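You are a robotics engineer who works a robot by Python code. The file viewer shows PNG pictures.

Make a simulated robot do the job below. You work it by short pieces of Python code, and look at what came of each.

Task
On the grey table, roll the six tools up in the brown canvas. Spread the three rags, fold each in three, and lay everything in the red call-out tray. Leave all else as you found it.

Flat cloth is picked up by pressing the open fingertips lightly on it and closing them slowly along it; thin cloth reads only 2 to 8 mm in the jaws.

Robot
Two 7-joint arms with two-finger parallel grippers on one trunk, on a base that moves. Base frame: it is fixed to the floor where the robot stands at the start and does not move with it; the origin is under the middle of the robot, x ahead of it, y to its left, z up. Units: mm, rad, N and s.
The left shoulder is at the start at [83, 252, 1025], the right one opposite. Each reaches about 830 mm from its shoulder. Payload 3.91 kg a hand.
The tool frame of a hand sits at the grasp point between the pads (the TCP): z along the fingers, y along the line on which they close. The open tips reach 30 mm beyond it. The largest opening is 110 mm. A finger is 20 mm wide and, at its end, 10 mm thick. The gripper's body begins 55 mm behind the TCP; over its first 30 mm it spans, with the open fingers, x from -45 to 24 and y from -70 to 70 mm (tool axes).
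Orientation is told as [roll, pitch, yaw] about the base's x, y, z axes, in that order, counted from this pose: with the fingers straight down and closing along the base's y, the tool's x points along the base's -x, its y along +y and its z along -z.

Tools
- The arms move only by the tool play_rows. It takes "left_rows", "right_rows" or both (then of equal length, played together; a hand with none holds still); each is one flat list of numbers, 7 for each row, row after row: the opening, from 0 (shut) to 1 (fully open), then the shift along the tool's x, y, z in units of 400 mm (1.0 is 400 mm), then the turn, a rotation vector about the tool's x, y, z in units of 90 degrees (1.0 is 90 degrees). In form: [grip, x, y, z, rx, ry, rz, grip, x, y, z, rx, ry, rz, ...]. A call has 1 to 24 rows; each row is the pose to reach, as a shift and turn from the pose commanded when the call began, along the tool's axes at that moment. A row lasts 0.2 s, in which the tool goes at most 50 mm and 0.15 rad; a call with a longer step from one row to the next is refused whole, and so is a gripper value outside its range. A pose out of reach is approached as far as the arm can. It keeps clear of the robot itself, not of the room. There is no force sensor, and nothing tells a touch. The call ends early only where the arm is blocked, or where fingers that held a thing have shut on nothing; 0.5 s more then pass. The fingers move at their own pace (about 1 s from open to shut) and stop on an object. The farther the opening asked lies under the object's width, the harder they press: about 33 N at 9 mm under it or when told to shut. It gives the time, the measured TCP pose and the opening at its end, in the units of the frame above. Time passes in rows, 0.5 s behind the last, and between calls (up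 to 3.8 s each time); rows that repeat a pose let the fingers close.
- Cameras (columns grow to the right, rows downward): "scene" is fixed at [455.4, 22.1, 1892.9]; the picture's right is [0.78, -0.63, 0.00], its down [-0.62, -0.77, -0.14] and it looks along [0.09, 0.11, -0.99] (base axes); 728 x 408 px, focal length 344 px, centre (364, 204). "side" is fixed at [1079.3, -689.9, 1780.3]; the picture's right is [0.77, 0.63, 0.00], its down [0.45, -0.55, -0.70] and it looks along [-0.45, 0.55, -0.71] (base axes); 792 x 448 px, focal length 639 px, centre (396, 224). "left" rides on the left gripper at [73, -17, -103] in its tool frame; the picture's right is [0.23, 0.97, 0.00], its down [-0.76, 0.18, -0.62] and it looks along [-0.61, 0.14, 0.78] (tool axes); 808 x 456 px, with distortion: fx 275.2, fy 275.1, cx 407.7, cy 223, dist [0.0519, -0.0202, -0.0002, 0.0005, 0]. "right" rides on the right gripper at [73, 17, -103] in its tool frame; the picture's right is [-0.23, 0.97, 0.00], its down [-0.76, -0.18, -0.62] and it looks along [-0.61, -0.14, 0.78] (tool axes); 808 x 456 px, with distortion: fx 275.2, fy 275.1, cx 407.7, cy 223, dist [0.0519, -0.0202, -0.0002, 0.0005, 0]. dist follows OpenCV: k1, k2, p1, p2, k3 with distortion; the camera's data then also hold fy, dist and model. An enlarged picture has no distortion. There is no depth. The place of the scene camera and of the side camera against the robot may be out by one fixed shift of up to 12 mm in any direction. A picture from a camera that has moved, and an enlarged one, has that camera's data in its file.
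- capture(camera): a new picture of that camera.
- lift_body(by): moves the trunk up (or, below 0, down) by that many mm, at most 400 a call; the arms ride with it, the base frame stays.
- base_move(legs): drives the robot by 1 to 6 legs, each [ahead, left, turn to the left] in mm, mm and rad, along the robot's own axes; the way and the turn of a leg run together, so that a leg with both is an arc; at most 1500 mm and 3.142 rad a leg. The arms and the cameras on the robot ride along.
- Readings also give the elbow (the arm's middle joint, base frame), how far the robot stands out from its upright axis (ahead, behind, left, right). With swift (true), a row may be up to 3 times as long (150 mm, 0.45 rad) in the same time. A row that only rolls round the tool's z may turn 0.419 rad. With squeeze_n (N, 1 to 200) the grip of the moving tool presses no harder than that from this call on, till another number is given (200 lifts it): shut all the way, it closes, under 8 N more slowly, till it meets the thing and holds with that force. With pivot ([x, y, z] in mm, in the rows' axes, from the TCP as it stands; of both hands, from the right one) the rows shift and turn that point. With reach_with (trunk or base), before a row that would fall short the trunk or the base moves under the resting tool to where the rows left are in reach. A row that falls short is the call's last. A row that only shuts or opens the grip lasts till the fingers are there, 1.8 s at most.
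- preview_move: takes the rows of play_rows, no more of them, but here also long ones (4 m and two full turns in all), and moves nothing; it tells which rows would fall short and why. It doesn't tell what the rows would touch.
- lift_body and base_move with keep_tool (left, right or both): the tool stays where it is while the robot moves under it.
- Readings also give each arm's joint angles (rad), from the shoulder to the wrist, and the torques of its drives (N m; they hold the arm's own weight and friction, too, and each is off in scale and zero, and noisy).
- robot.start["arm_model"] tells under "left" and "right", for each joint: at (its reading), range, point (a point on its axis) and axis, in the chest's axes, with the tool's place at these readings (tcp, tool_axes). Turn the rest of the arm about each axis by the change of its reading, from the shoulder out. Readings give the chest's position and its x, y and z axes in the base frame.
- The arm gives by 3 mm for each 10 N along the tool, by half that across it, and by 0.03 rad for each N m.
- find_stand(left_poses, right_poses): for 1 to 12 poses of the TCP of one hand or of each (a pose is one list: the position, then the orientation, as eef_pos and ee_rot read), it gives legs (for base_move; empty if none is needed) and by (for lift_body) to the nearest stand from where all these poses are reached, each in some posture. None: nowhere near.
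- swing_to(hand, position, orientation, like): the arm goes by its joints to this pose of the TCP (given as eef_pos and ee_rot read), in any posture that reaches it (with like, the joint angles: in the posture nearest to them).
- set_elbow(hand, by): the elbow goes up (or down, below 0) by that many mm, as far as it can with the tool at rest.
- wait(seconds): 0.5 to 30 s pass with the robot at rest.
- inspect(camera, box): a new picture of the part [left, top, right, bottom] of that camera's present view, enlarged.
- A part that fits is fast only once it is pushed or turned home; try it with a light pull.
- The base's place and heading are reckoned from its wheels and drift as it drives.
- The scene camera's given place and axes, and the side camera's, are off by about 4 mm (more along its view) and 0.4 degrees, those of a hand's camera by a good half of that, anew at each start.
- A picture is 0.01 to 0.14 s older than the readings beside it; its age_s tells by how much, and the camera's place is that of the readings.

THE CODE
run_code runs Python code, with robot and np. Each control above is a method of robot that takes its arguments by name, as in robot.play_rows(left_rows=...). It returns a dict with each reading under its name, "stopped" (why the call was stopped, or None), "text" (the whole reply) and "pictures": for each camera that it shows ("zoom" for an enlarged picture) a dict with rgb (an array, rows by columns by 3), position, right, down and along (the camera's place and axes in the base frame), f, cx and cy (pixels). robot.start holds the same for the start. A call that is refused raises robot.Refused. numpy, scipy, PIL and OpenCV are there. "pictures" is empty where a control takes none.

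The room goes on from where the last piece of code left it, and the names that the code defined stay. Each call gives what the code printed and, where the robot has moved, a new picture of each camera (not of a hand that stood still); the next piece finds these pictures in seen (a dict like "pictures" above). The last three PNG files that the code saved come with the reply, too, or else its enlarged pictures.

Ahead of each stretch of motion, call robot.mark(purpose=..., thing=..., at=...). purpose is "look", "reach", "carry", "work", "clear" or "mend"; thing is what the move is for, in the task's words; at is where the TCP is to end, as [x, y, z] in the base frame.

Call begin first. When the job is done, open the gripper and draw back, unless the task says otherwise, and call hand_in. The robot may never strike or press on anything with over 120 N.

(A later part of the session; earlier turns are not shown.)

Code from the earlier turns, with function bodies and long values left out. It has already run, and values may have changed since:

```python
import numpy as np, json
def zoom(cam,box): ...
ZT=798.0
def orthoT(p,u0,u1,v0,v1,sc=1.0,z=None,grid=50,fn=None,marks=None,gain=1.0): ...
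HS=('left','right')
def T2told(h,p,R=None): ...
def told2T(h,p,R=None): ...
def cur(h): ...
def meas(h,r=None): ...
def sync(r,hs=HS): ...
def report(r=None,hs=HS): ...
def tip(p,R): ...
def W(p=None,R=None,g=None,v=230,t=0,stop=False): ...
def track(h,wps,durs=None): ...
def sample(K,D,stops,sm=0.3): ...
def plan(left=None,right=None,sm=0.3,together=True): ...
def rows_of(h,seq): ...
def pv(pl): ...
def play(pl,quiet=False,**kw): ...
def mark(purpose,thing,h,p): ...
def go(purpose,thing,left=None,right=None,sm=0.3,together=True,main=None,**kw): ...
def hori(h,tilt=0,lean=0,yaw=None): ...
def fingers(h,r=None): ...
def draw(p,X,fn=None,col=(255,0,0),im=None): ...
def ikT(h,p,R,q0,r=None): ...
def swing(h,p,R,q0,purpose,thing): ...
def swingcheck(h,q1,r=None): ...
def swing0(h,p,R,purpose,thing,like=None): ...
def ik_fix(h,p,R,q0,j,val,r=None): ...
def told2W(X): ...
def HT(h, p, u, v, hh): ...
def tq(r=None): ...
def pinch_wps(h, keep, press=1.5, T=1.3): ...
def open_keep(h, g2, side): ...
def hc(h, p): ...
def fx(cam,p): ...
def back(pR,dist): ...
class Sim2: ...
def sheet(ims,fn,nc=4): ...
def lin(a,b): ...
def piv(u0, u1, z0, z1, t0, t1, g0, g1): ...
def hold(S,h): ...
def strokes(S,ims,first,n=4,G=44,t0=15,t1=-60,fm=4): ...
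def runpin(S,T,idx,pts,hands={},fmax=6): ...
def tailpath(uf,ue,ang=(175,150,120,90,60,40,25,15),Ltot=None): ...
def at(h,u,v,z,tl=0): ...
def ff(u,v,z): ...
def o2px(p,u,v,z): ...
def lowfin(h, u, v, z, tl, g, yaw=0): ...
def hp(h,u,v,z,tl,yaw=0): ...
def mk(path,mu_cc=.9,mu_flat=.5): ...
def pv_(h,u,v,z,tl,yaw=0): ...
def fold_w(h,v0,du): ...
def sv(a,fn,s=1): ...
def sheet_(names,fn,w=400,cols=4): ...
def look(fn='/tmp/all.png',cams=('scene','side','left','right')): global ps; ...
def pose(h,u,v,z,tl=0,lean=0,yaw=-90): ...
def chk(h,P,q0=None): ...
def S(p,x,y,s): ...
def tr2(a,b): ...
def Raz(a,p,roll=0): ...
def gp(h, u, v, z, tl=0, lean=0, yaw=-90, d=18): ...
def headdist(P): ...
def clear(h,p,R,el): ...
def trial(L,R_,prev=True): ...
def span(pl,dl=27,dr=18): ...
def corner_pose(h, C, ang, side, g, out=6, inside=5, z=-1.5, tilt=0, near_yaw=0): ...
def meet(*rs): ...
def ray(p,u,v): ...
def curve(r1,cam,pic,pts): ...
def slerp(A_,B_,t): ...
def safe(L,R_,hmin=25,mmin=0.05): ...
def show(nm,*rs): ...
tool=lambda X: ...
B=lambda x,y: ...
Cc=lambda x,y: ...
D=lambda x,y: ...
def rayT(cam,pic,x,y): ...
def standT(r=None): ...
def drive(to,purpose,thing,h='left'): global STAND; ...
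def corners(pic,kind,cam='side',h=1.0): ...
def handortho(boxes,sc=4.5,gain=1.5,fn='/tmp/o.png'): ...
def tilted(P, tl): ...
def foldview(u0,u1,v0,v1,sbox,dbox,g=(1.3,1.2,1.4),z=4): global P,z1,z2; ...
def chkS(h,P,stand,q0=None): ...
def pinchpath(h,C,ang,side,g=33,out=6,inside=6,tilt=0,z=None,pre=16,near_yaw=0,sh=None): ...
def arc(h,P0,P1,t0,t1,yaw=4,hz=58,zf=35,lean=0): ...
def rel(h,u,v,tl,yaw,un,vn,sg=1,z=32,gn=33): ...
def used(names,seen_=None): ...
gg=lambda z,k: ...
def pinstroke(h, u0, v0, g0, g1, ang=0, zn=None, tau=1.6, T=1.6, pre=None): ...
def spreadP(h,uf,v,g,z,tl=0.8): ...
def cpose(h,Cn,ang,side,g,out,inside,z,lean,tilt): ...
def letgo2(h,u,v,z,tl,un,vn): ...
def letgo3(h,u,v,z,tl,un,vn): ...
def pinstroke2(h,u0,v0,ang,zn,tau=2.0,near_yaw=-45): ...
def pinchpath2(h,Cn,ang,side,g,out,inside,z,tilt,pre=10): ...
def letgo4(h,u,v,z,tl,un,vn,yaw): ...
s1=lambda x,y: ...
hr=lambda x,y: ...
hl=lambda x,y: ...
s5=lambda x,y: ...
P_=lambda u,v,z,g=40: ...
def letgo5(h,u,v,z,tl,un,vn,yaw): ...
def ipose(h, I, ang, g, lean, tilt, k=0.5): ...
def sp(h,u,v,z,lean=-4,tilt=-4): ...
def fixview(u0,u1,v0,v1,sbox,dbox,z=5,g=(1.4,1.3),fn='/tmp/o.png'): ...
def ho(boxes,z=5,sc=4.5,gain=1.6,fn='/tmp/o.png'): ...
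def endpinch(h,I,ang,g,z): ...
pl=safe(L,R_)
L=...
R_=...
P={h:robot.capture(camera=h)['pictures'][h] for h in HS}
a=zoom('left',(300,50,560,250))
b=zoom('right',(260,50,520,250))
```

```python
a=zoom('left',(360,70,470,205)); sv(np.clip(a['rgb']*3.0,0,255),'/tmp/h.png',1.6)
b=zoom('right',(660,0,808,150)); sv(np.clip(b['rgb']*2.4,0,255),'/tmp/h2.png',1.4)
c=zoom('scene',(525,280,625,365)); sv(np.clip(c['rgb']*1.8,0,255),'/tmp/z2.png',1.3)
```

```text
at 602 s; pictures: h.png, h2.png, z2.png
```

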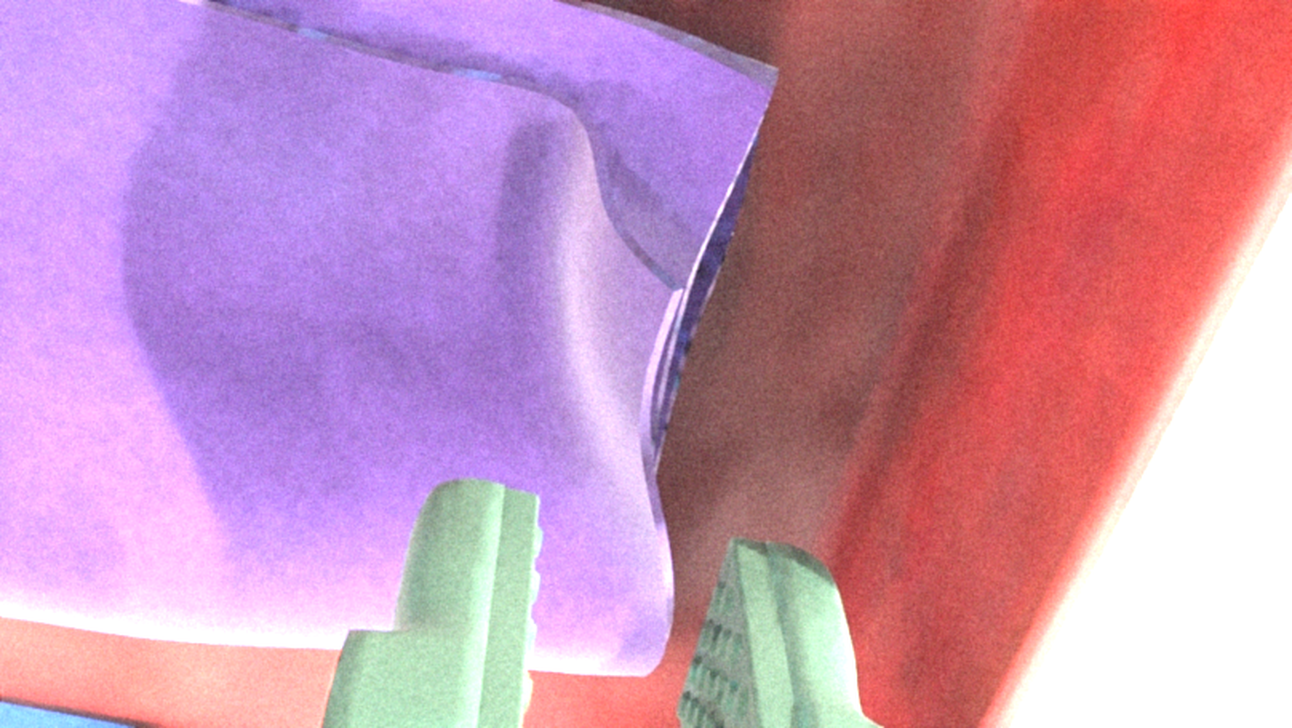

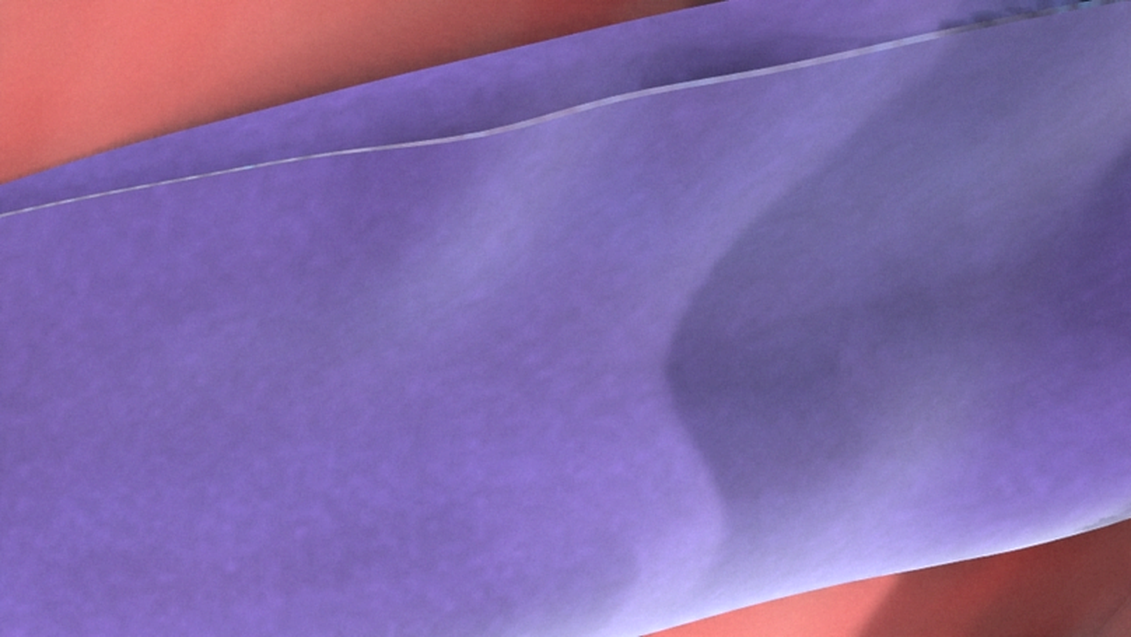

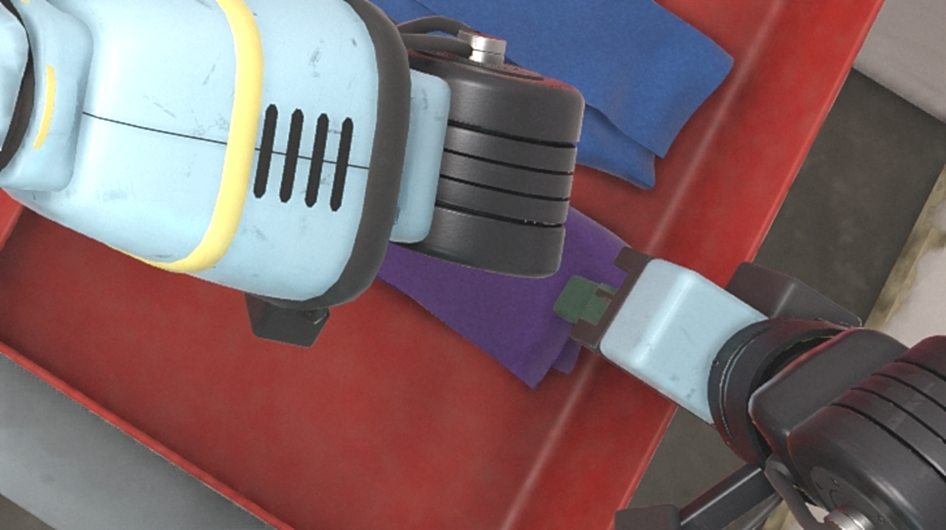

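```python
L=[W(*sp('left',594,-616,24),0,v=70,t=0.5),W(*sp('left',592,-612,6.8),0,v=50),W(*sp('left',588,-584,6.2),0,v=45,stop=True),W(*sp('left',588,-585,30),0,v=80),W(*sp('left',590,-592,95),0,v=160,stop=True)]
R_=[W(*sp('right',600,-793,24),0,v=70,t=0.5),W(*sp('right',598,-793,6.3),0,v=50),W(*sp('right',598,-806,5.8),0,v=45,stop=True),W(*sp('right',598,-806,30),0,v=80),W(*sp('right',600,-803,95),0,v=160,stop=True)]
pl=safe(L,R_)
go('work','purple rag',L,R_)
P={h:robot.capture(camera=h)['pictures'][h] for h in HS}
sv(np.hstack([orthoT(fx(h,P[h]),530,800,-860,-535,2.4,z=ZT+10,grid=20,gain=1.9) for h in HS]),'/tmp/o.png')
a=zoom('left',(330,10,500,190)); sv(np.clip(a['rgb']*2.6,0,255),'/tmp/h.png',1.2)
```

```text
left margin (0.42, 6) head (161, 5) err 0
right margin (0.4, 6) head (145, 5) err 0
t=605.3 left at [ 588.3 -595.   923.2] err [ 0.4 -0.9  0.3] rot 0.006 grip 0.0 q [ 2.57  0.31 -1.84  1.64  1.86 -1.45  1.22] (0.39, 1) elb [ 442. -331. 1149.]
t=605.3 right at [ 598.2 -800.9  923.4] err [0.2 0.  0.5] rot 0.004 grip 0.0 q [ 2.56  0.55 -1.81  1.78 -1.35  1.52 -1.93] (0.41, 1) elb [  451. -1064.  1131.]
at 605 s; pictures: scene, right, left, side, o.png, h.png
```

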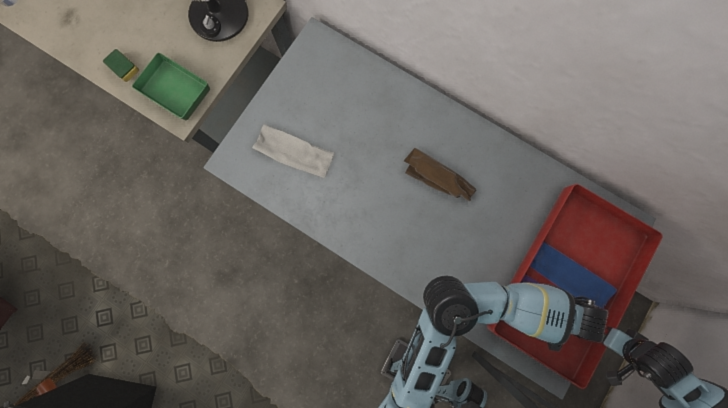

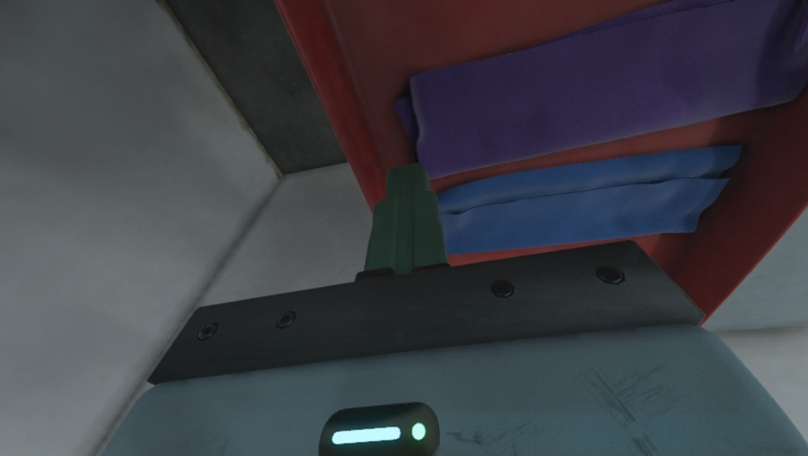

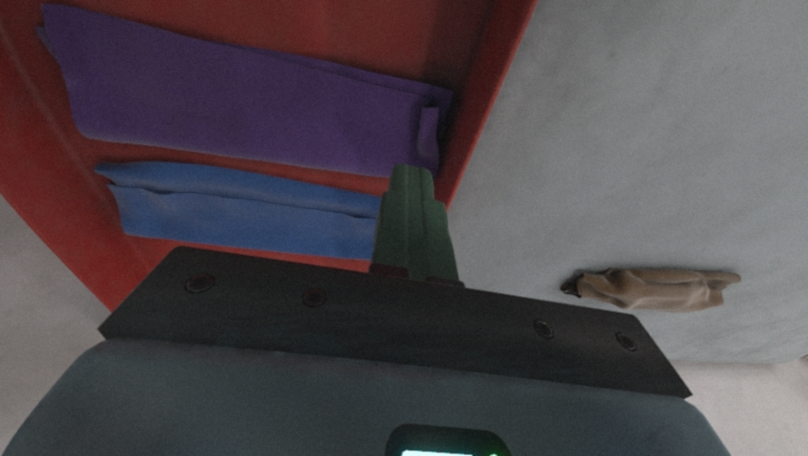

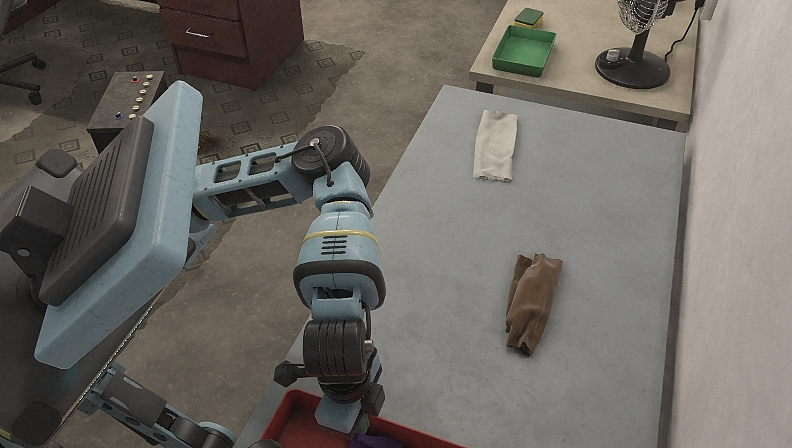

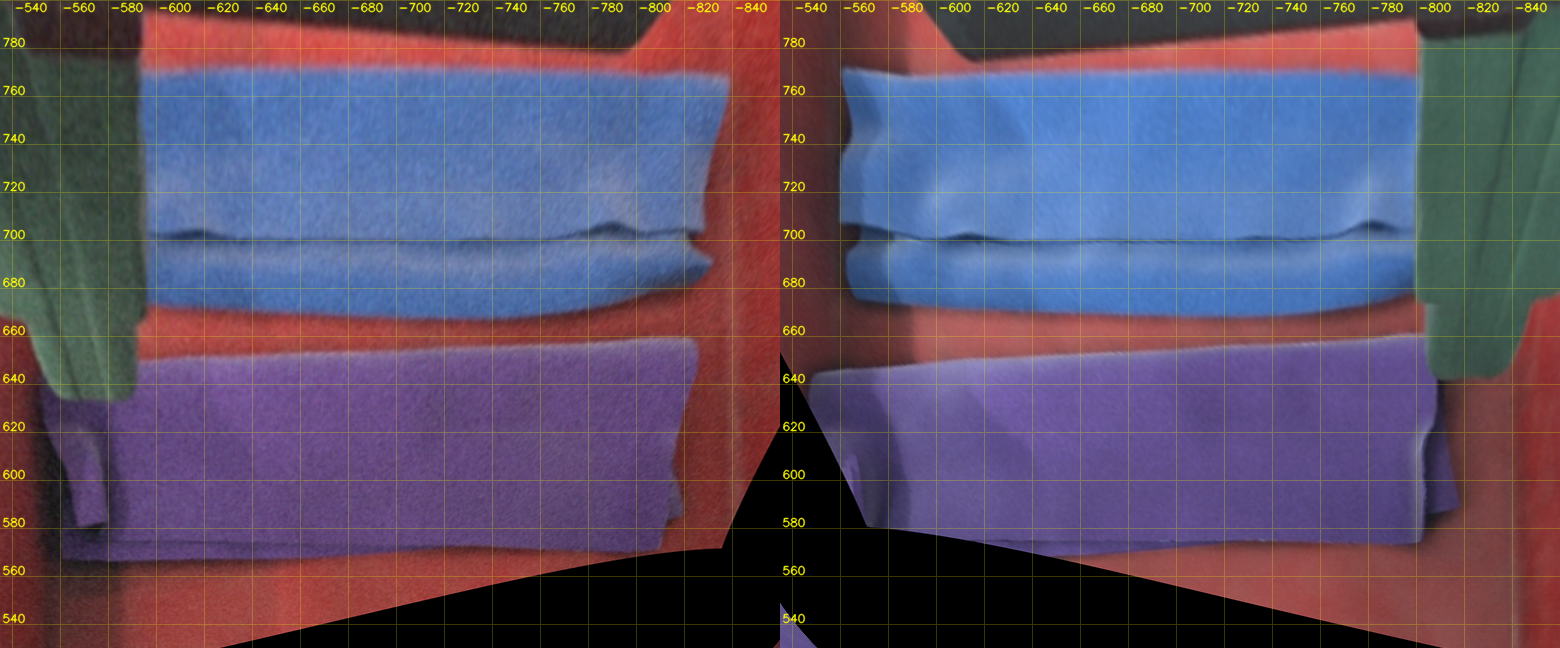

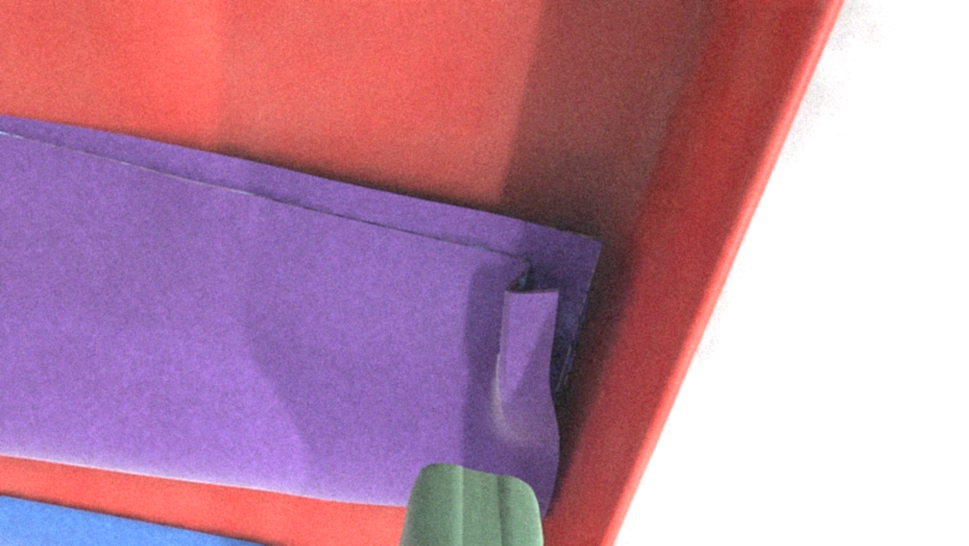

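```python
drive((62,275),'reach','white rag')
L=[W(*ipose('left',(582,343,45),-82,42,4,-4),42,v=170,stop=True)]
R_=[W(*ipose('right',(602,166,45),99,46,4,-4),46,v=170,stop=True)]
pl=safe(L,R_)
go('reach','white rag',L,R_)
ho({'left':(580,360),'right':(605,145)},gain=1.15)
b=zoom('side',(450,95,545,195)); sv(np.clip(b['rgb']*1.05,0,255),'/tmp/z1.png',1.5)
```

```text
stand [ 61.4 291.3] heading 0.052 None
t=614.0 left at [577.1 375.6 923.2] err [0. 0. 0.] rot 0.000 grip 0.0 q [ 2.57  0.31 -1.84  1.65  1.86 -1.45  1.23] (0.39, 1) elb [ 427.  638. 1149.]
t=614.0 right at [589.5 169.1 922.6] err [0. 0. 0.] rot 0.000 grip 0.0 q [ 2.56  0.55 -1.81  1.78 -1.35  1.52 -1.93] (0.41, 1) elb [ 446.  -96. 1131.]
left margin (0.47, 6) head (164, 5) err 0
right margin (0.44, 6) head (148, 5) err 0
t=615.1 left at [576.7 366.3 871.4] err [-0.   0.8  0. ] rot 0.004 grip 41.6 q [ 2.46  0.36 -1.85  1.71  1.77 -1.28  1.39] (0.5, 1) elb [ 434.  654. 1114.]
t=615.1 right at [604.1 141.1 871.2] err [ 0.3  0.1 -0. ] rot 0.004 grip 45.4 q [ 2.42  0.7  -1.8   1.8  -1.41  1.37 -2.16] (0.54, 1) elb [ 435. -138. 1087.]
at 615 s; pictures: scene, right, left, side, o.png, z1.png
```

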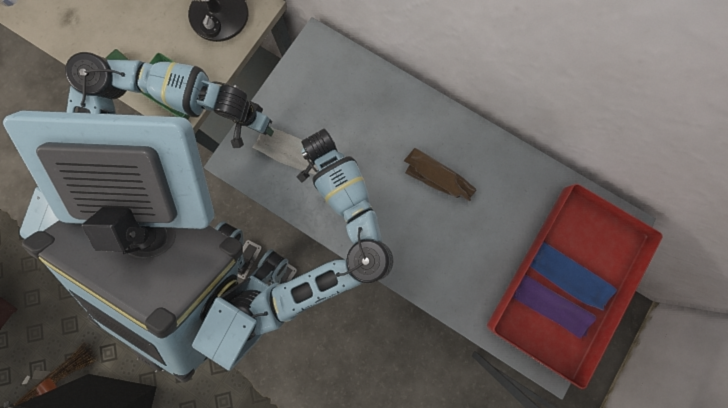

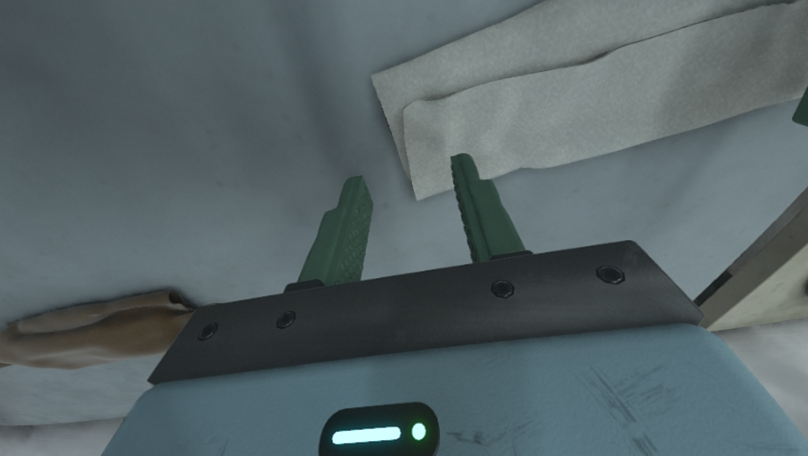

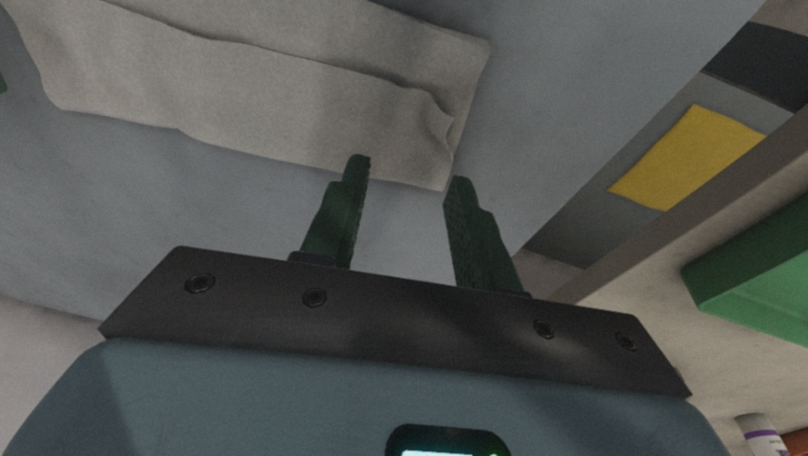

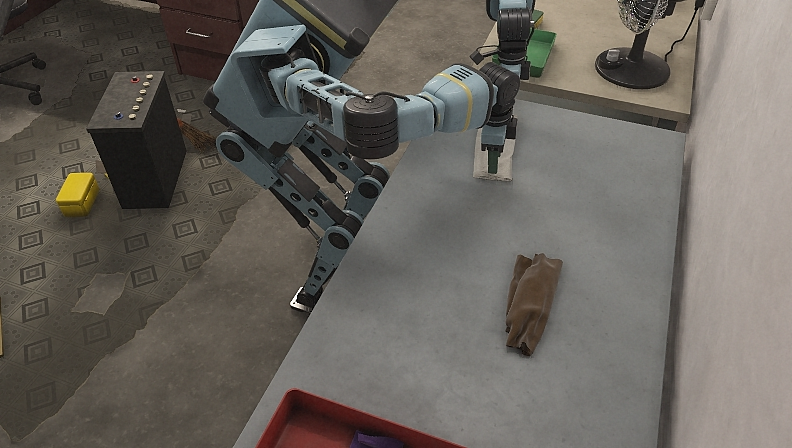

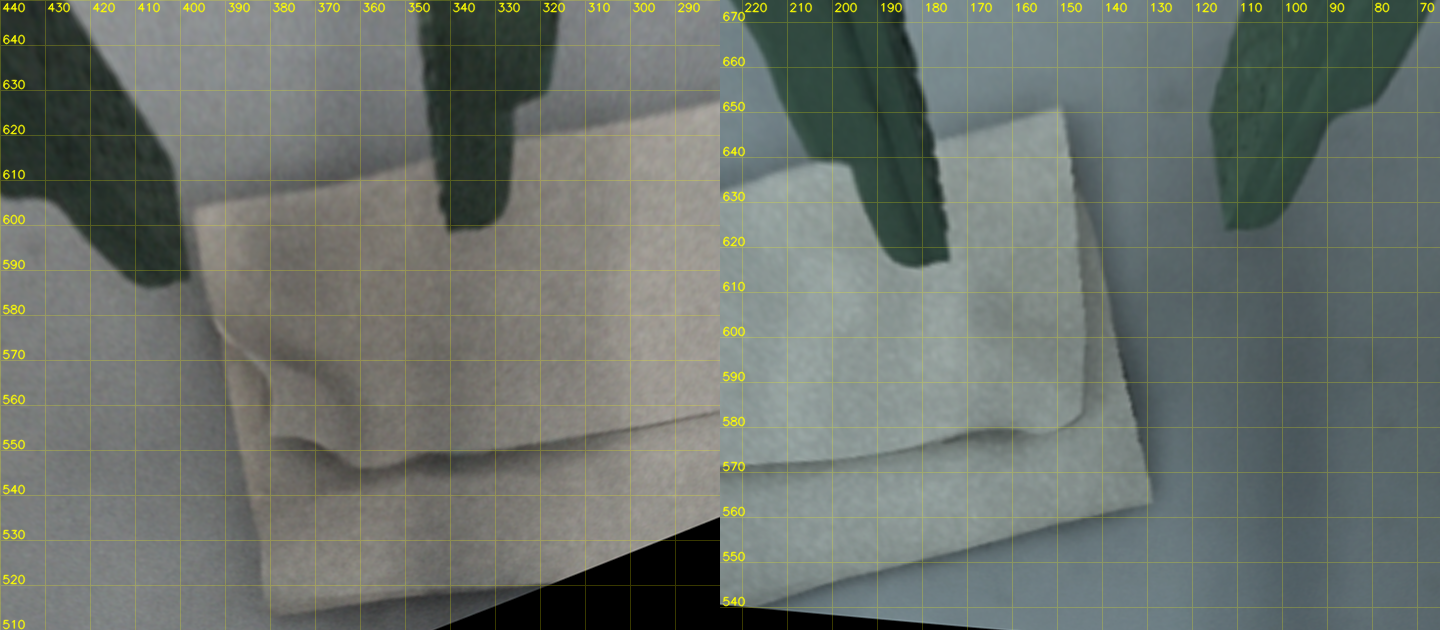

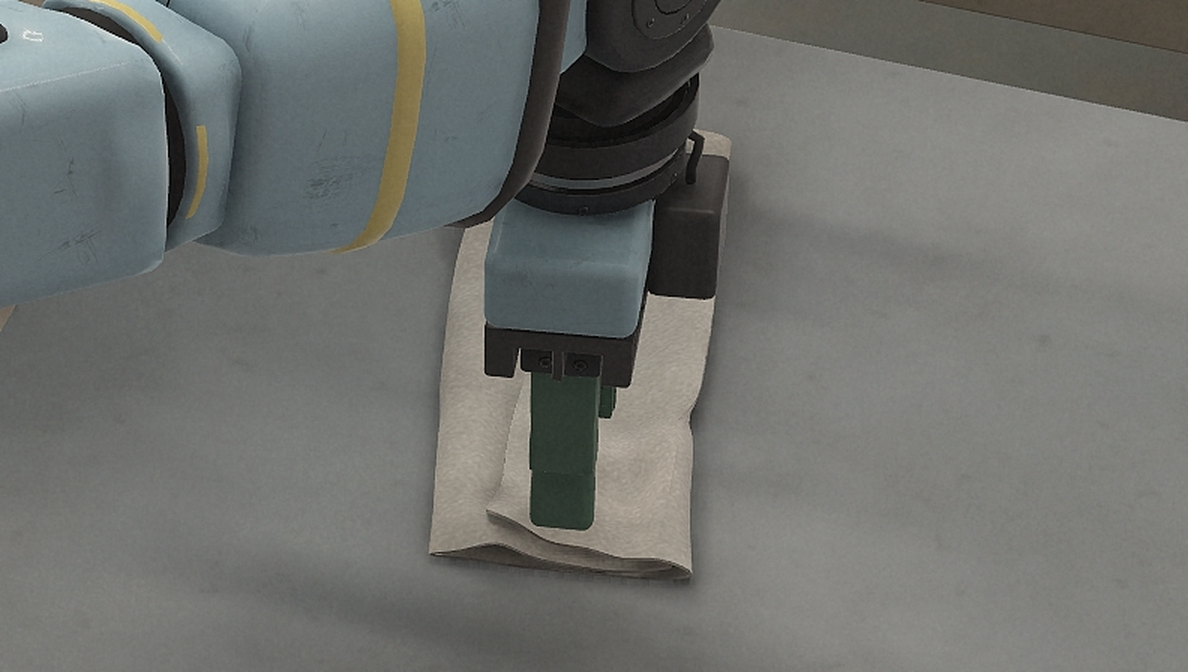

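```python
L=endpinch('left',(572,353),-82,42,2.0); R_=endpinch('right',(598,175),100,45,1.3)
pl=safe(L,R_)
go('reach','white rag',L,R_)
a=zoom('left',(330,70,520,250)); b=zoom('right',(290,80,480,260))
sv(np.hstack([np.clip(a['rgb']*1.6,0,255),np.clip(b['rgb']*1.4,0,255)]),'/tmp/h.png',1.0)
b=zoom('side',(450,95,545,195)); sv(np.clip(b['rgb']*1.05,0,255),'/tmp/z1.png',1.5)
```

```text
left margin (0.59, 6) head (204, 5) err 0
right margin (0.57, 6) head (196, 5) err 0
t=618.6 left at [568.6 358.8 830.1] err [-0.6  1.   0.7] rot 0.006 grip 7.6 q [ 2.4   0.38 -1.88  1.76  1.68 -1.16  1.44] (0.57, 1) elb [ 437.  662. 1090.]
t=618.6 right at [596.7 169.5 829.3] err [-0.1 -0.1  0.6] rot 0.004 grip 8.4 q [ 2.35  0.66 -1.82  1.81 -1.45  1.25 -2.13] (0.62, 1) elb [ 446. -128. 1066.]
at 619 s; pictures: scene, right, left, side, h.png, z1.png
```

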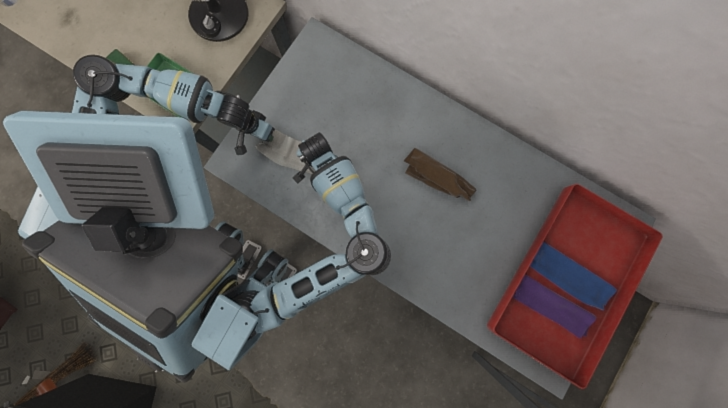

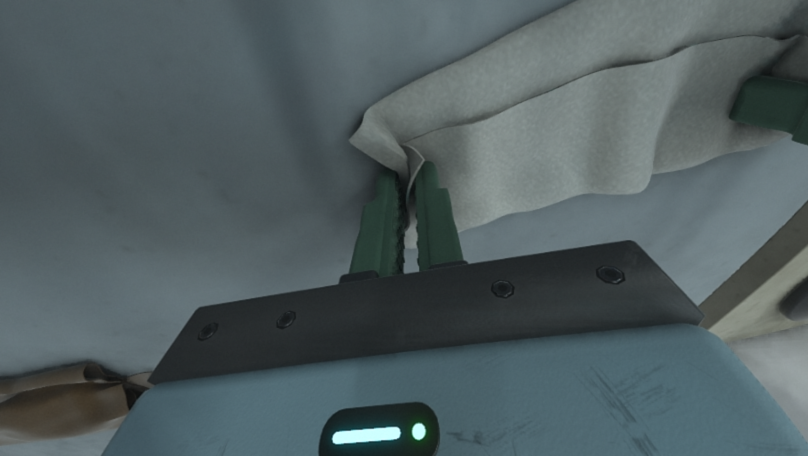

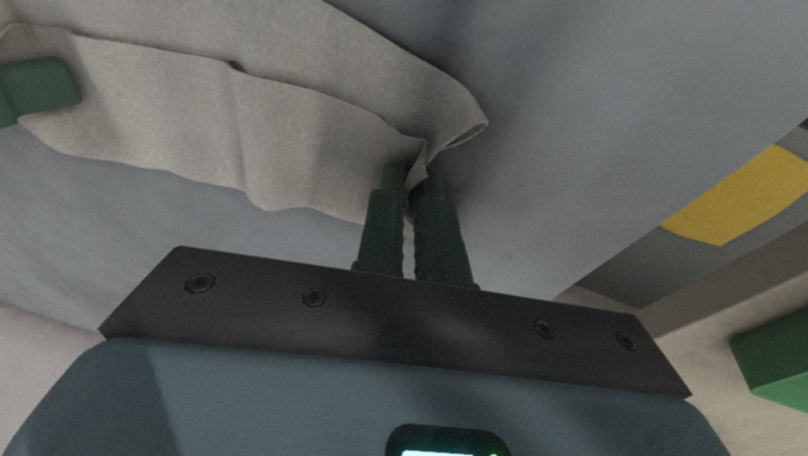

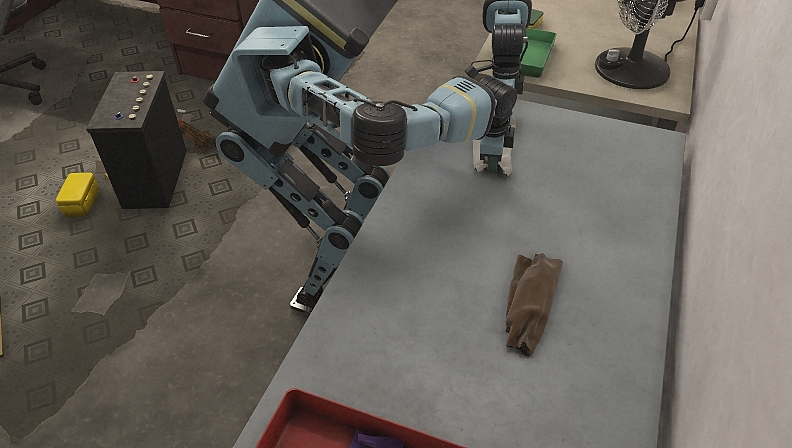

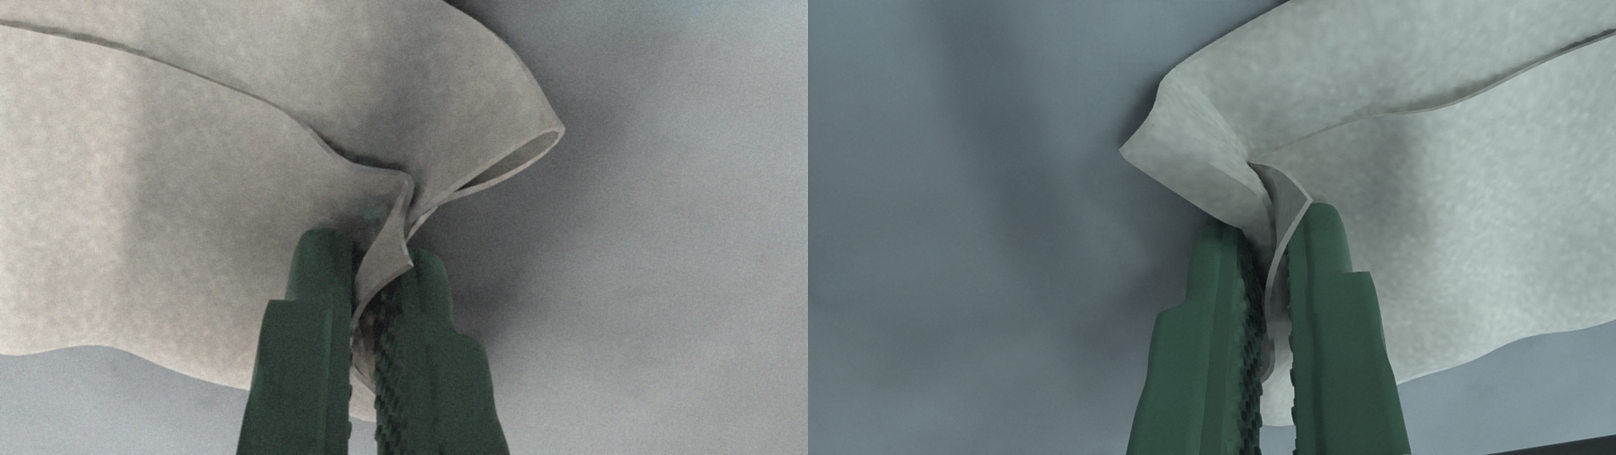

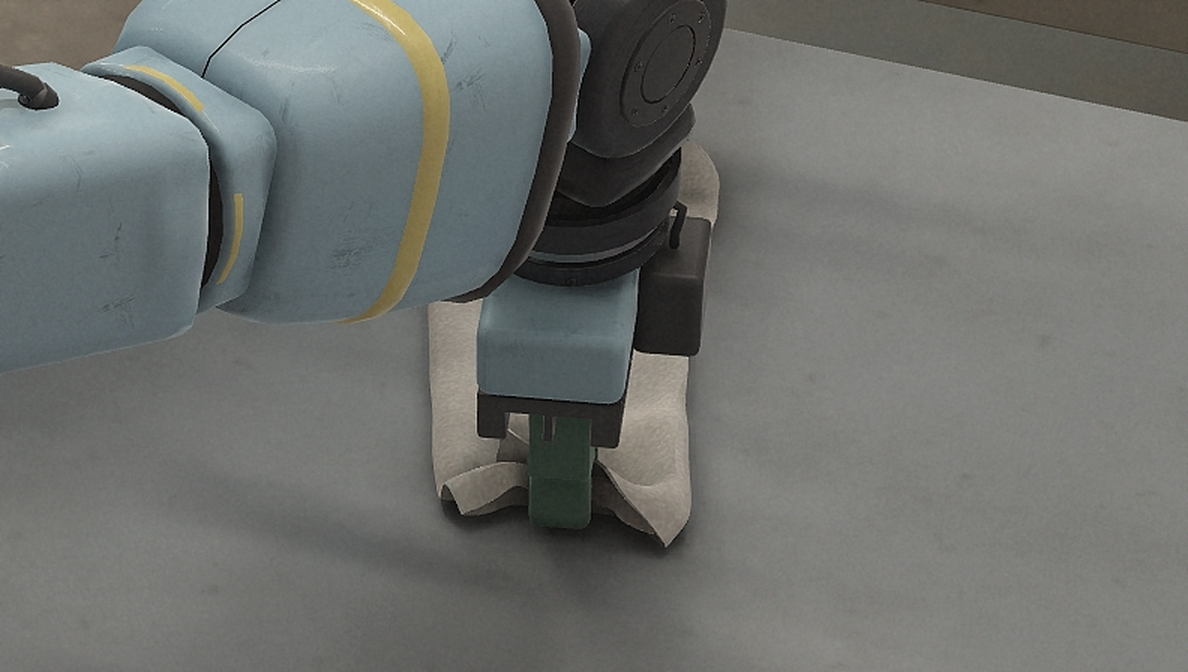

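```python
L=[W(*ipose('left',(571,356,14),-82,0,6,-4),v=50),W(*pose('left',570,359,50,-4,0,6),v=100),W(*pose('left',562,362,128,-4,0,0),v=130,stop=True)]
R_=[W(*ipose('right',(598,172,14),100,0,6,-4),v=50),W(*pose('right',590,167,50,-4,0,7),v=100),W(*pose('right',562,166,128,-4,0,0),v=130,stop=True)]
pl=safe(L,R_); print(span(pl,27,27))
go('carry','white rag',L,R_)
P={h:robot.capture(camera=h)['pictures'][h] for h in HS}
a=zoom('left',(330,70,520,250)); b=zoom('right',(290,80,480,260))
sv(np.hstack([np.clip(a['rgb']*1.6,0,255),np.clip(b['rgb']*1.4,0,255)]),'/tmp/h.png',1.0)
sv(np.vstack([orthoT(fx(h,P[h]),480,640,110,410,3.2,z=ZT+105,grid=20,gain=1.3) for h in HS]),'/tmp/o.png')
```

```text
left margin (0.41, 6) head (128, 4) err 0
right margin (0.38, 6) head (110, 4) err 0
[184. 186. 190. 192. 194. 195. 196. 196.]
t=620.8 left at [560.1 362.6 956.6] err [0.2 0.6 0.7] rot 0.005 grip 3.2 q [ 2.61  0.33 -1.77  1.68  1.92 -1.46  1.24] (0.36, 1) elb [ 421.  644. 1161.]
t=620.8 right at [559.6 166.7 956.5] err [-0.3  0.7  0.6] rot 0.002 grip 5.1 q [ 2.61  0.63 -1.74  1.88 -1.28  1.52 -1.87] (0.36, 1) elb [ 429. -120. 1142.]
at 621 s; pictures: scene, right, left, side, h.png, o.png
```

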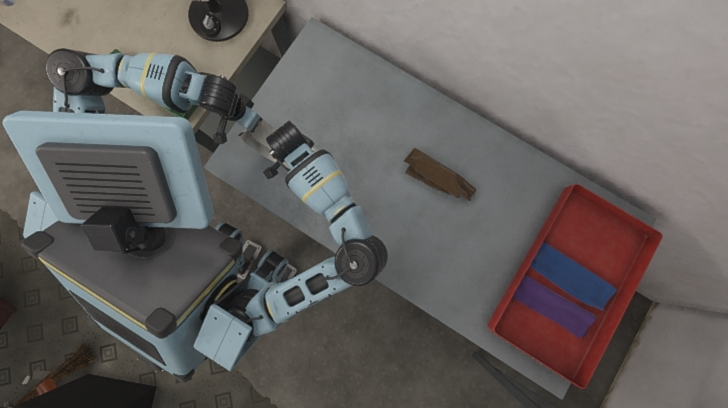

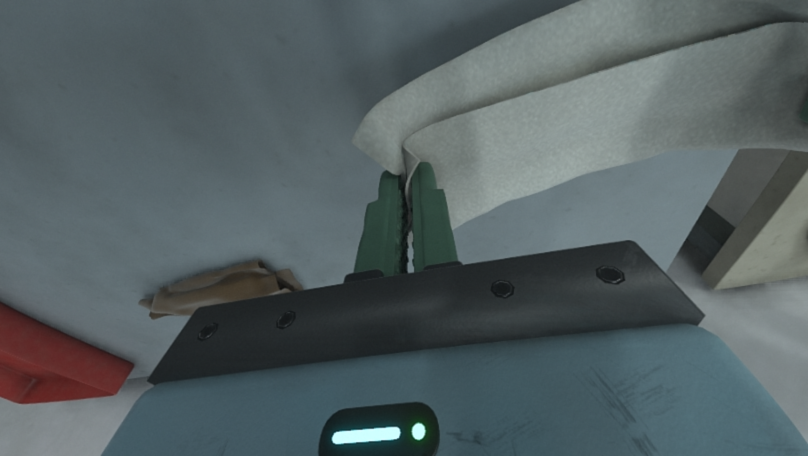

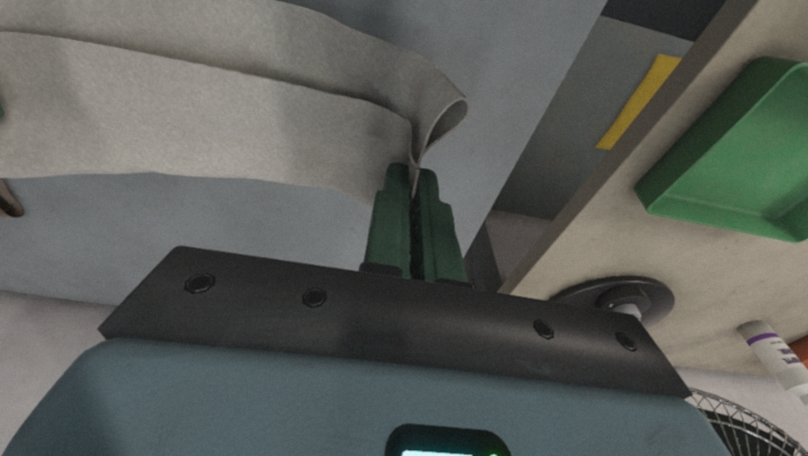

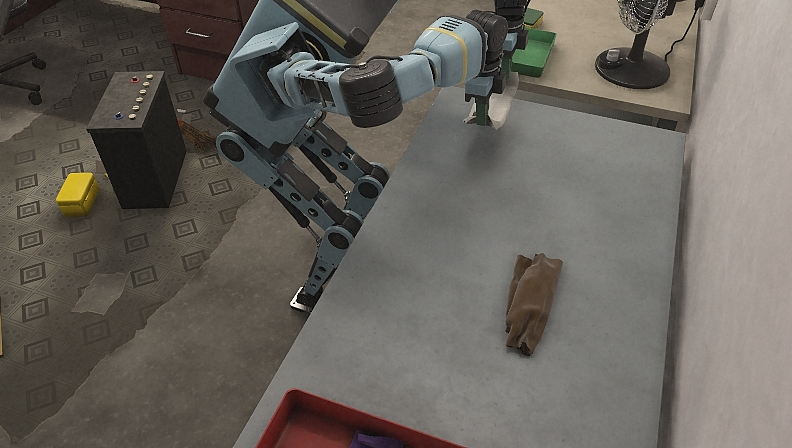

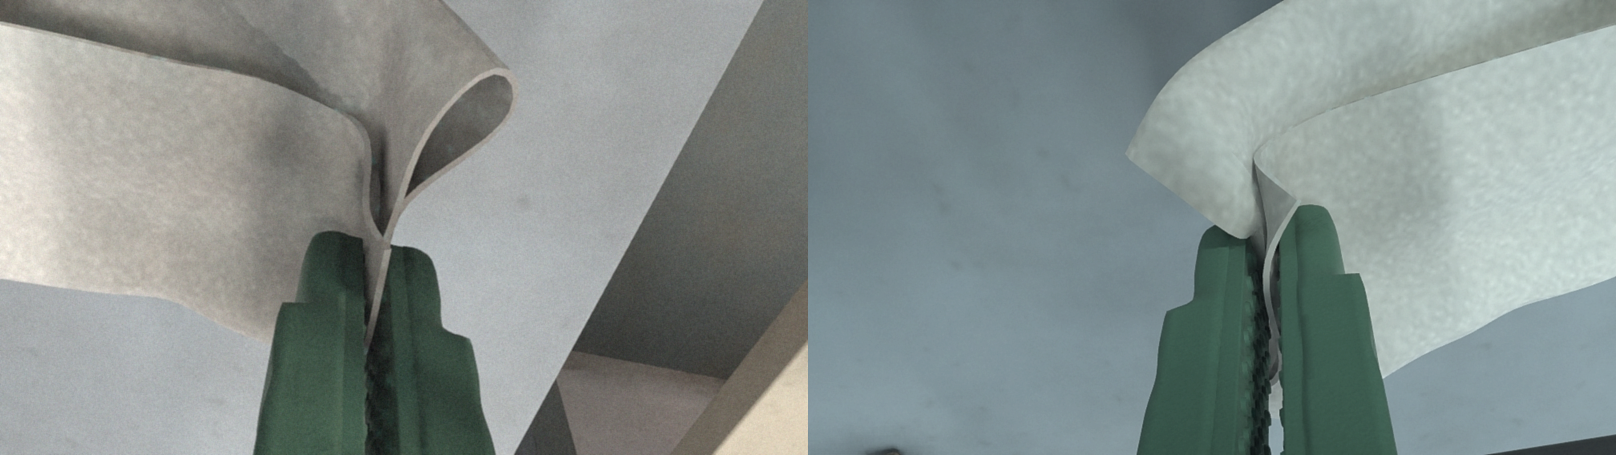

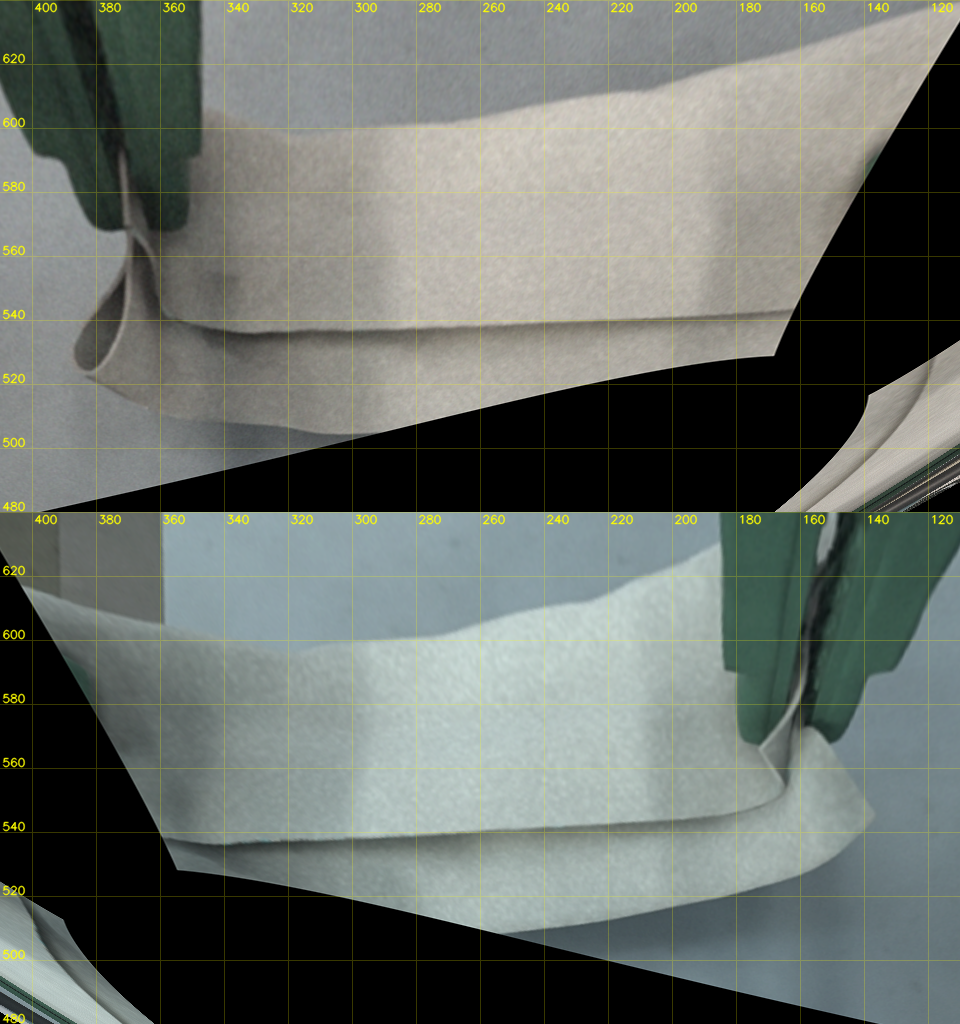

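```python
drive((16,-660),'carry','white rag')
P={h:robot.capture(camera=h)['pictures'][h] for h in HS}
sv(np.hstack([orthoT(fx(h,P[h]),420,780,-900,-500,1.9,z=ZT+60,grid=20,gain=1.5) for h in HS]),'/tmp/o.png')
sv(np.hstack([orthoT(fx(h,P[h]),420,780,-900,-500,1.9,z=ZT+10,grid=20,gain=1.5) for h in HS]),'/tmp/o2.png')
print([ (cur(h)[0]+30*cur(h)[1][:,2]).round(1) for h in HS])
```

```text
stand [  12.6 -682.4] heading 0.070 None
t=629.8 left at [ 511.4 -602.2  955.9] err [0. 0. 0.] rot 0.000 grip 3.2 q [ 2.61  0.33 -1.77  1.68  1.92 -1.46  1.24] (0.36, 1) elb [ 367. -324. 1161.]
t=629.8 right at [ 514.5 -798.2  956.1] err [0. 0. 0.] rot 0.000 grip 5.1 q [ 2.61  0.63 -1.74  1.88 -1.28  1.52 -1.87] (0.36, 1) elb [  389. -1087.  1142.]
[array([ 513.4, -602.2,  926. ]), array([ 516.6, -798.1,  926.2])]
at 630 s; pictures: scene, right, left, side, o.png, o2.png
```

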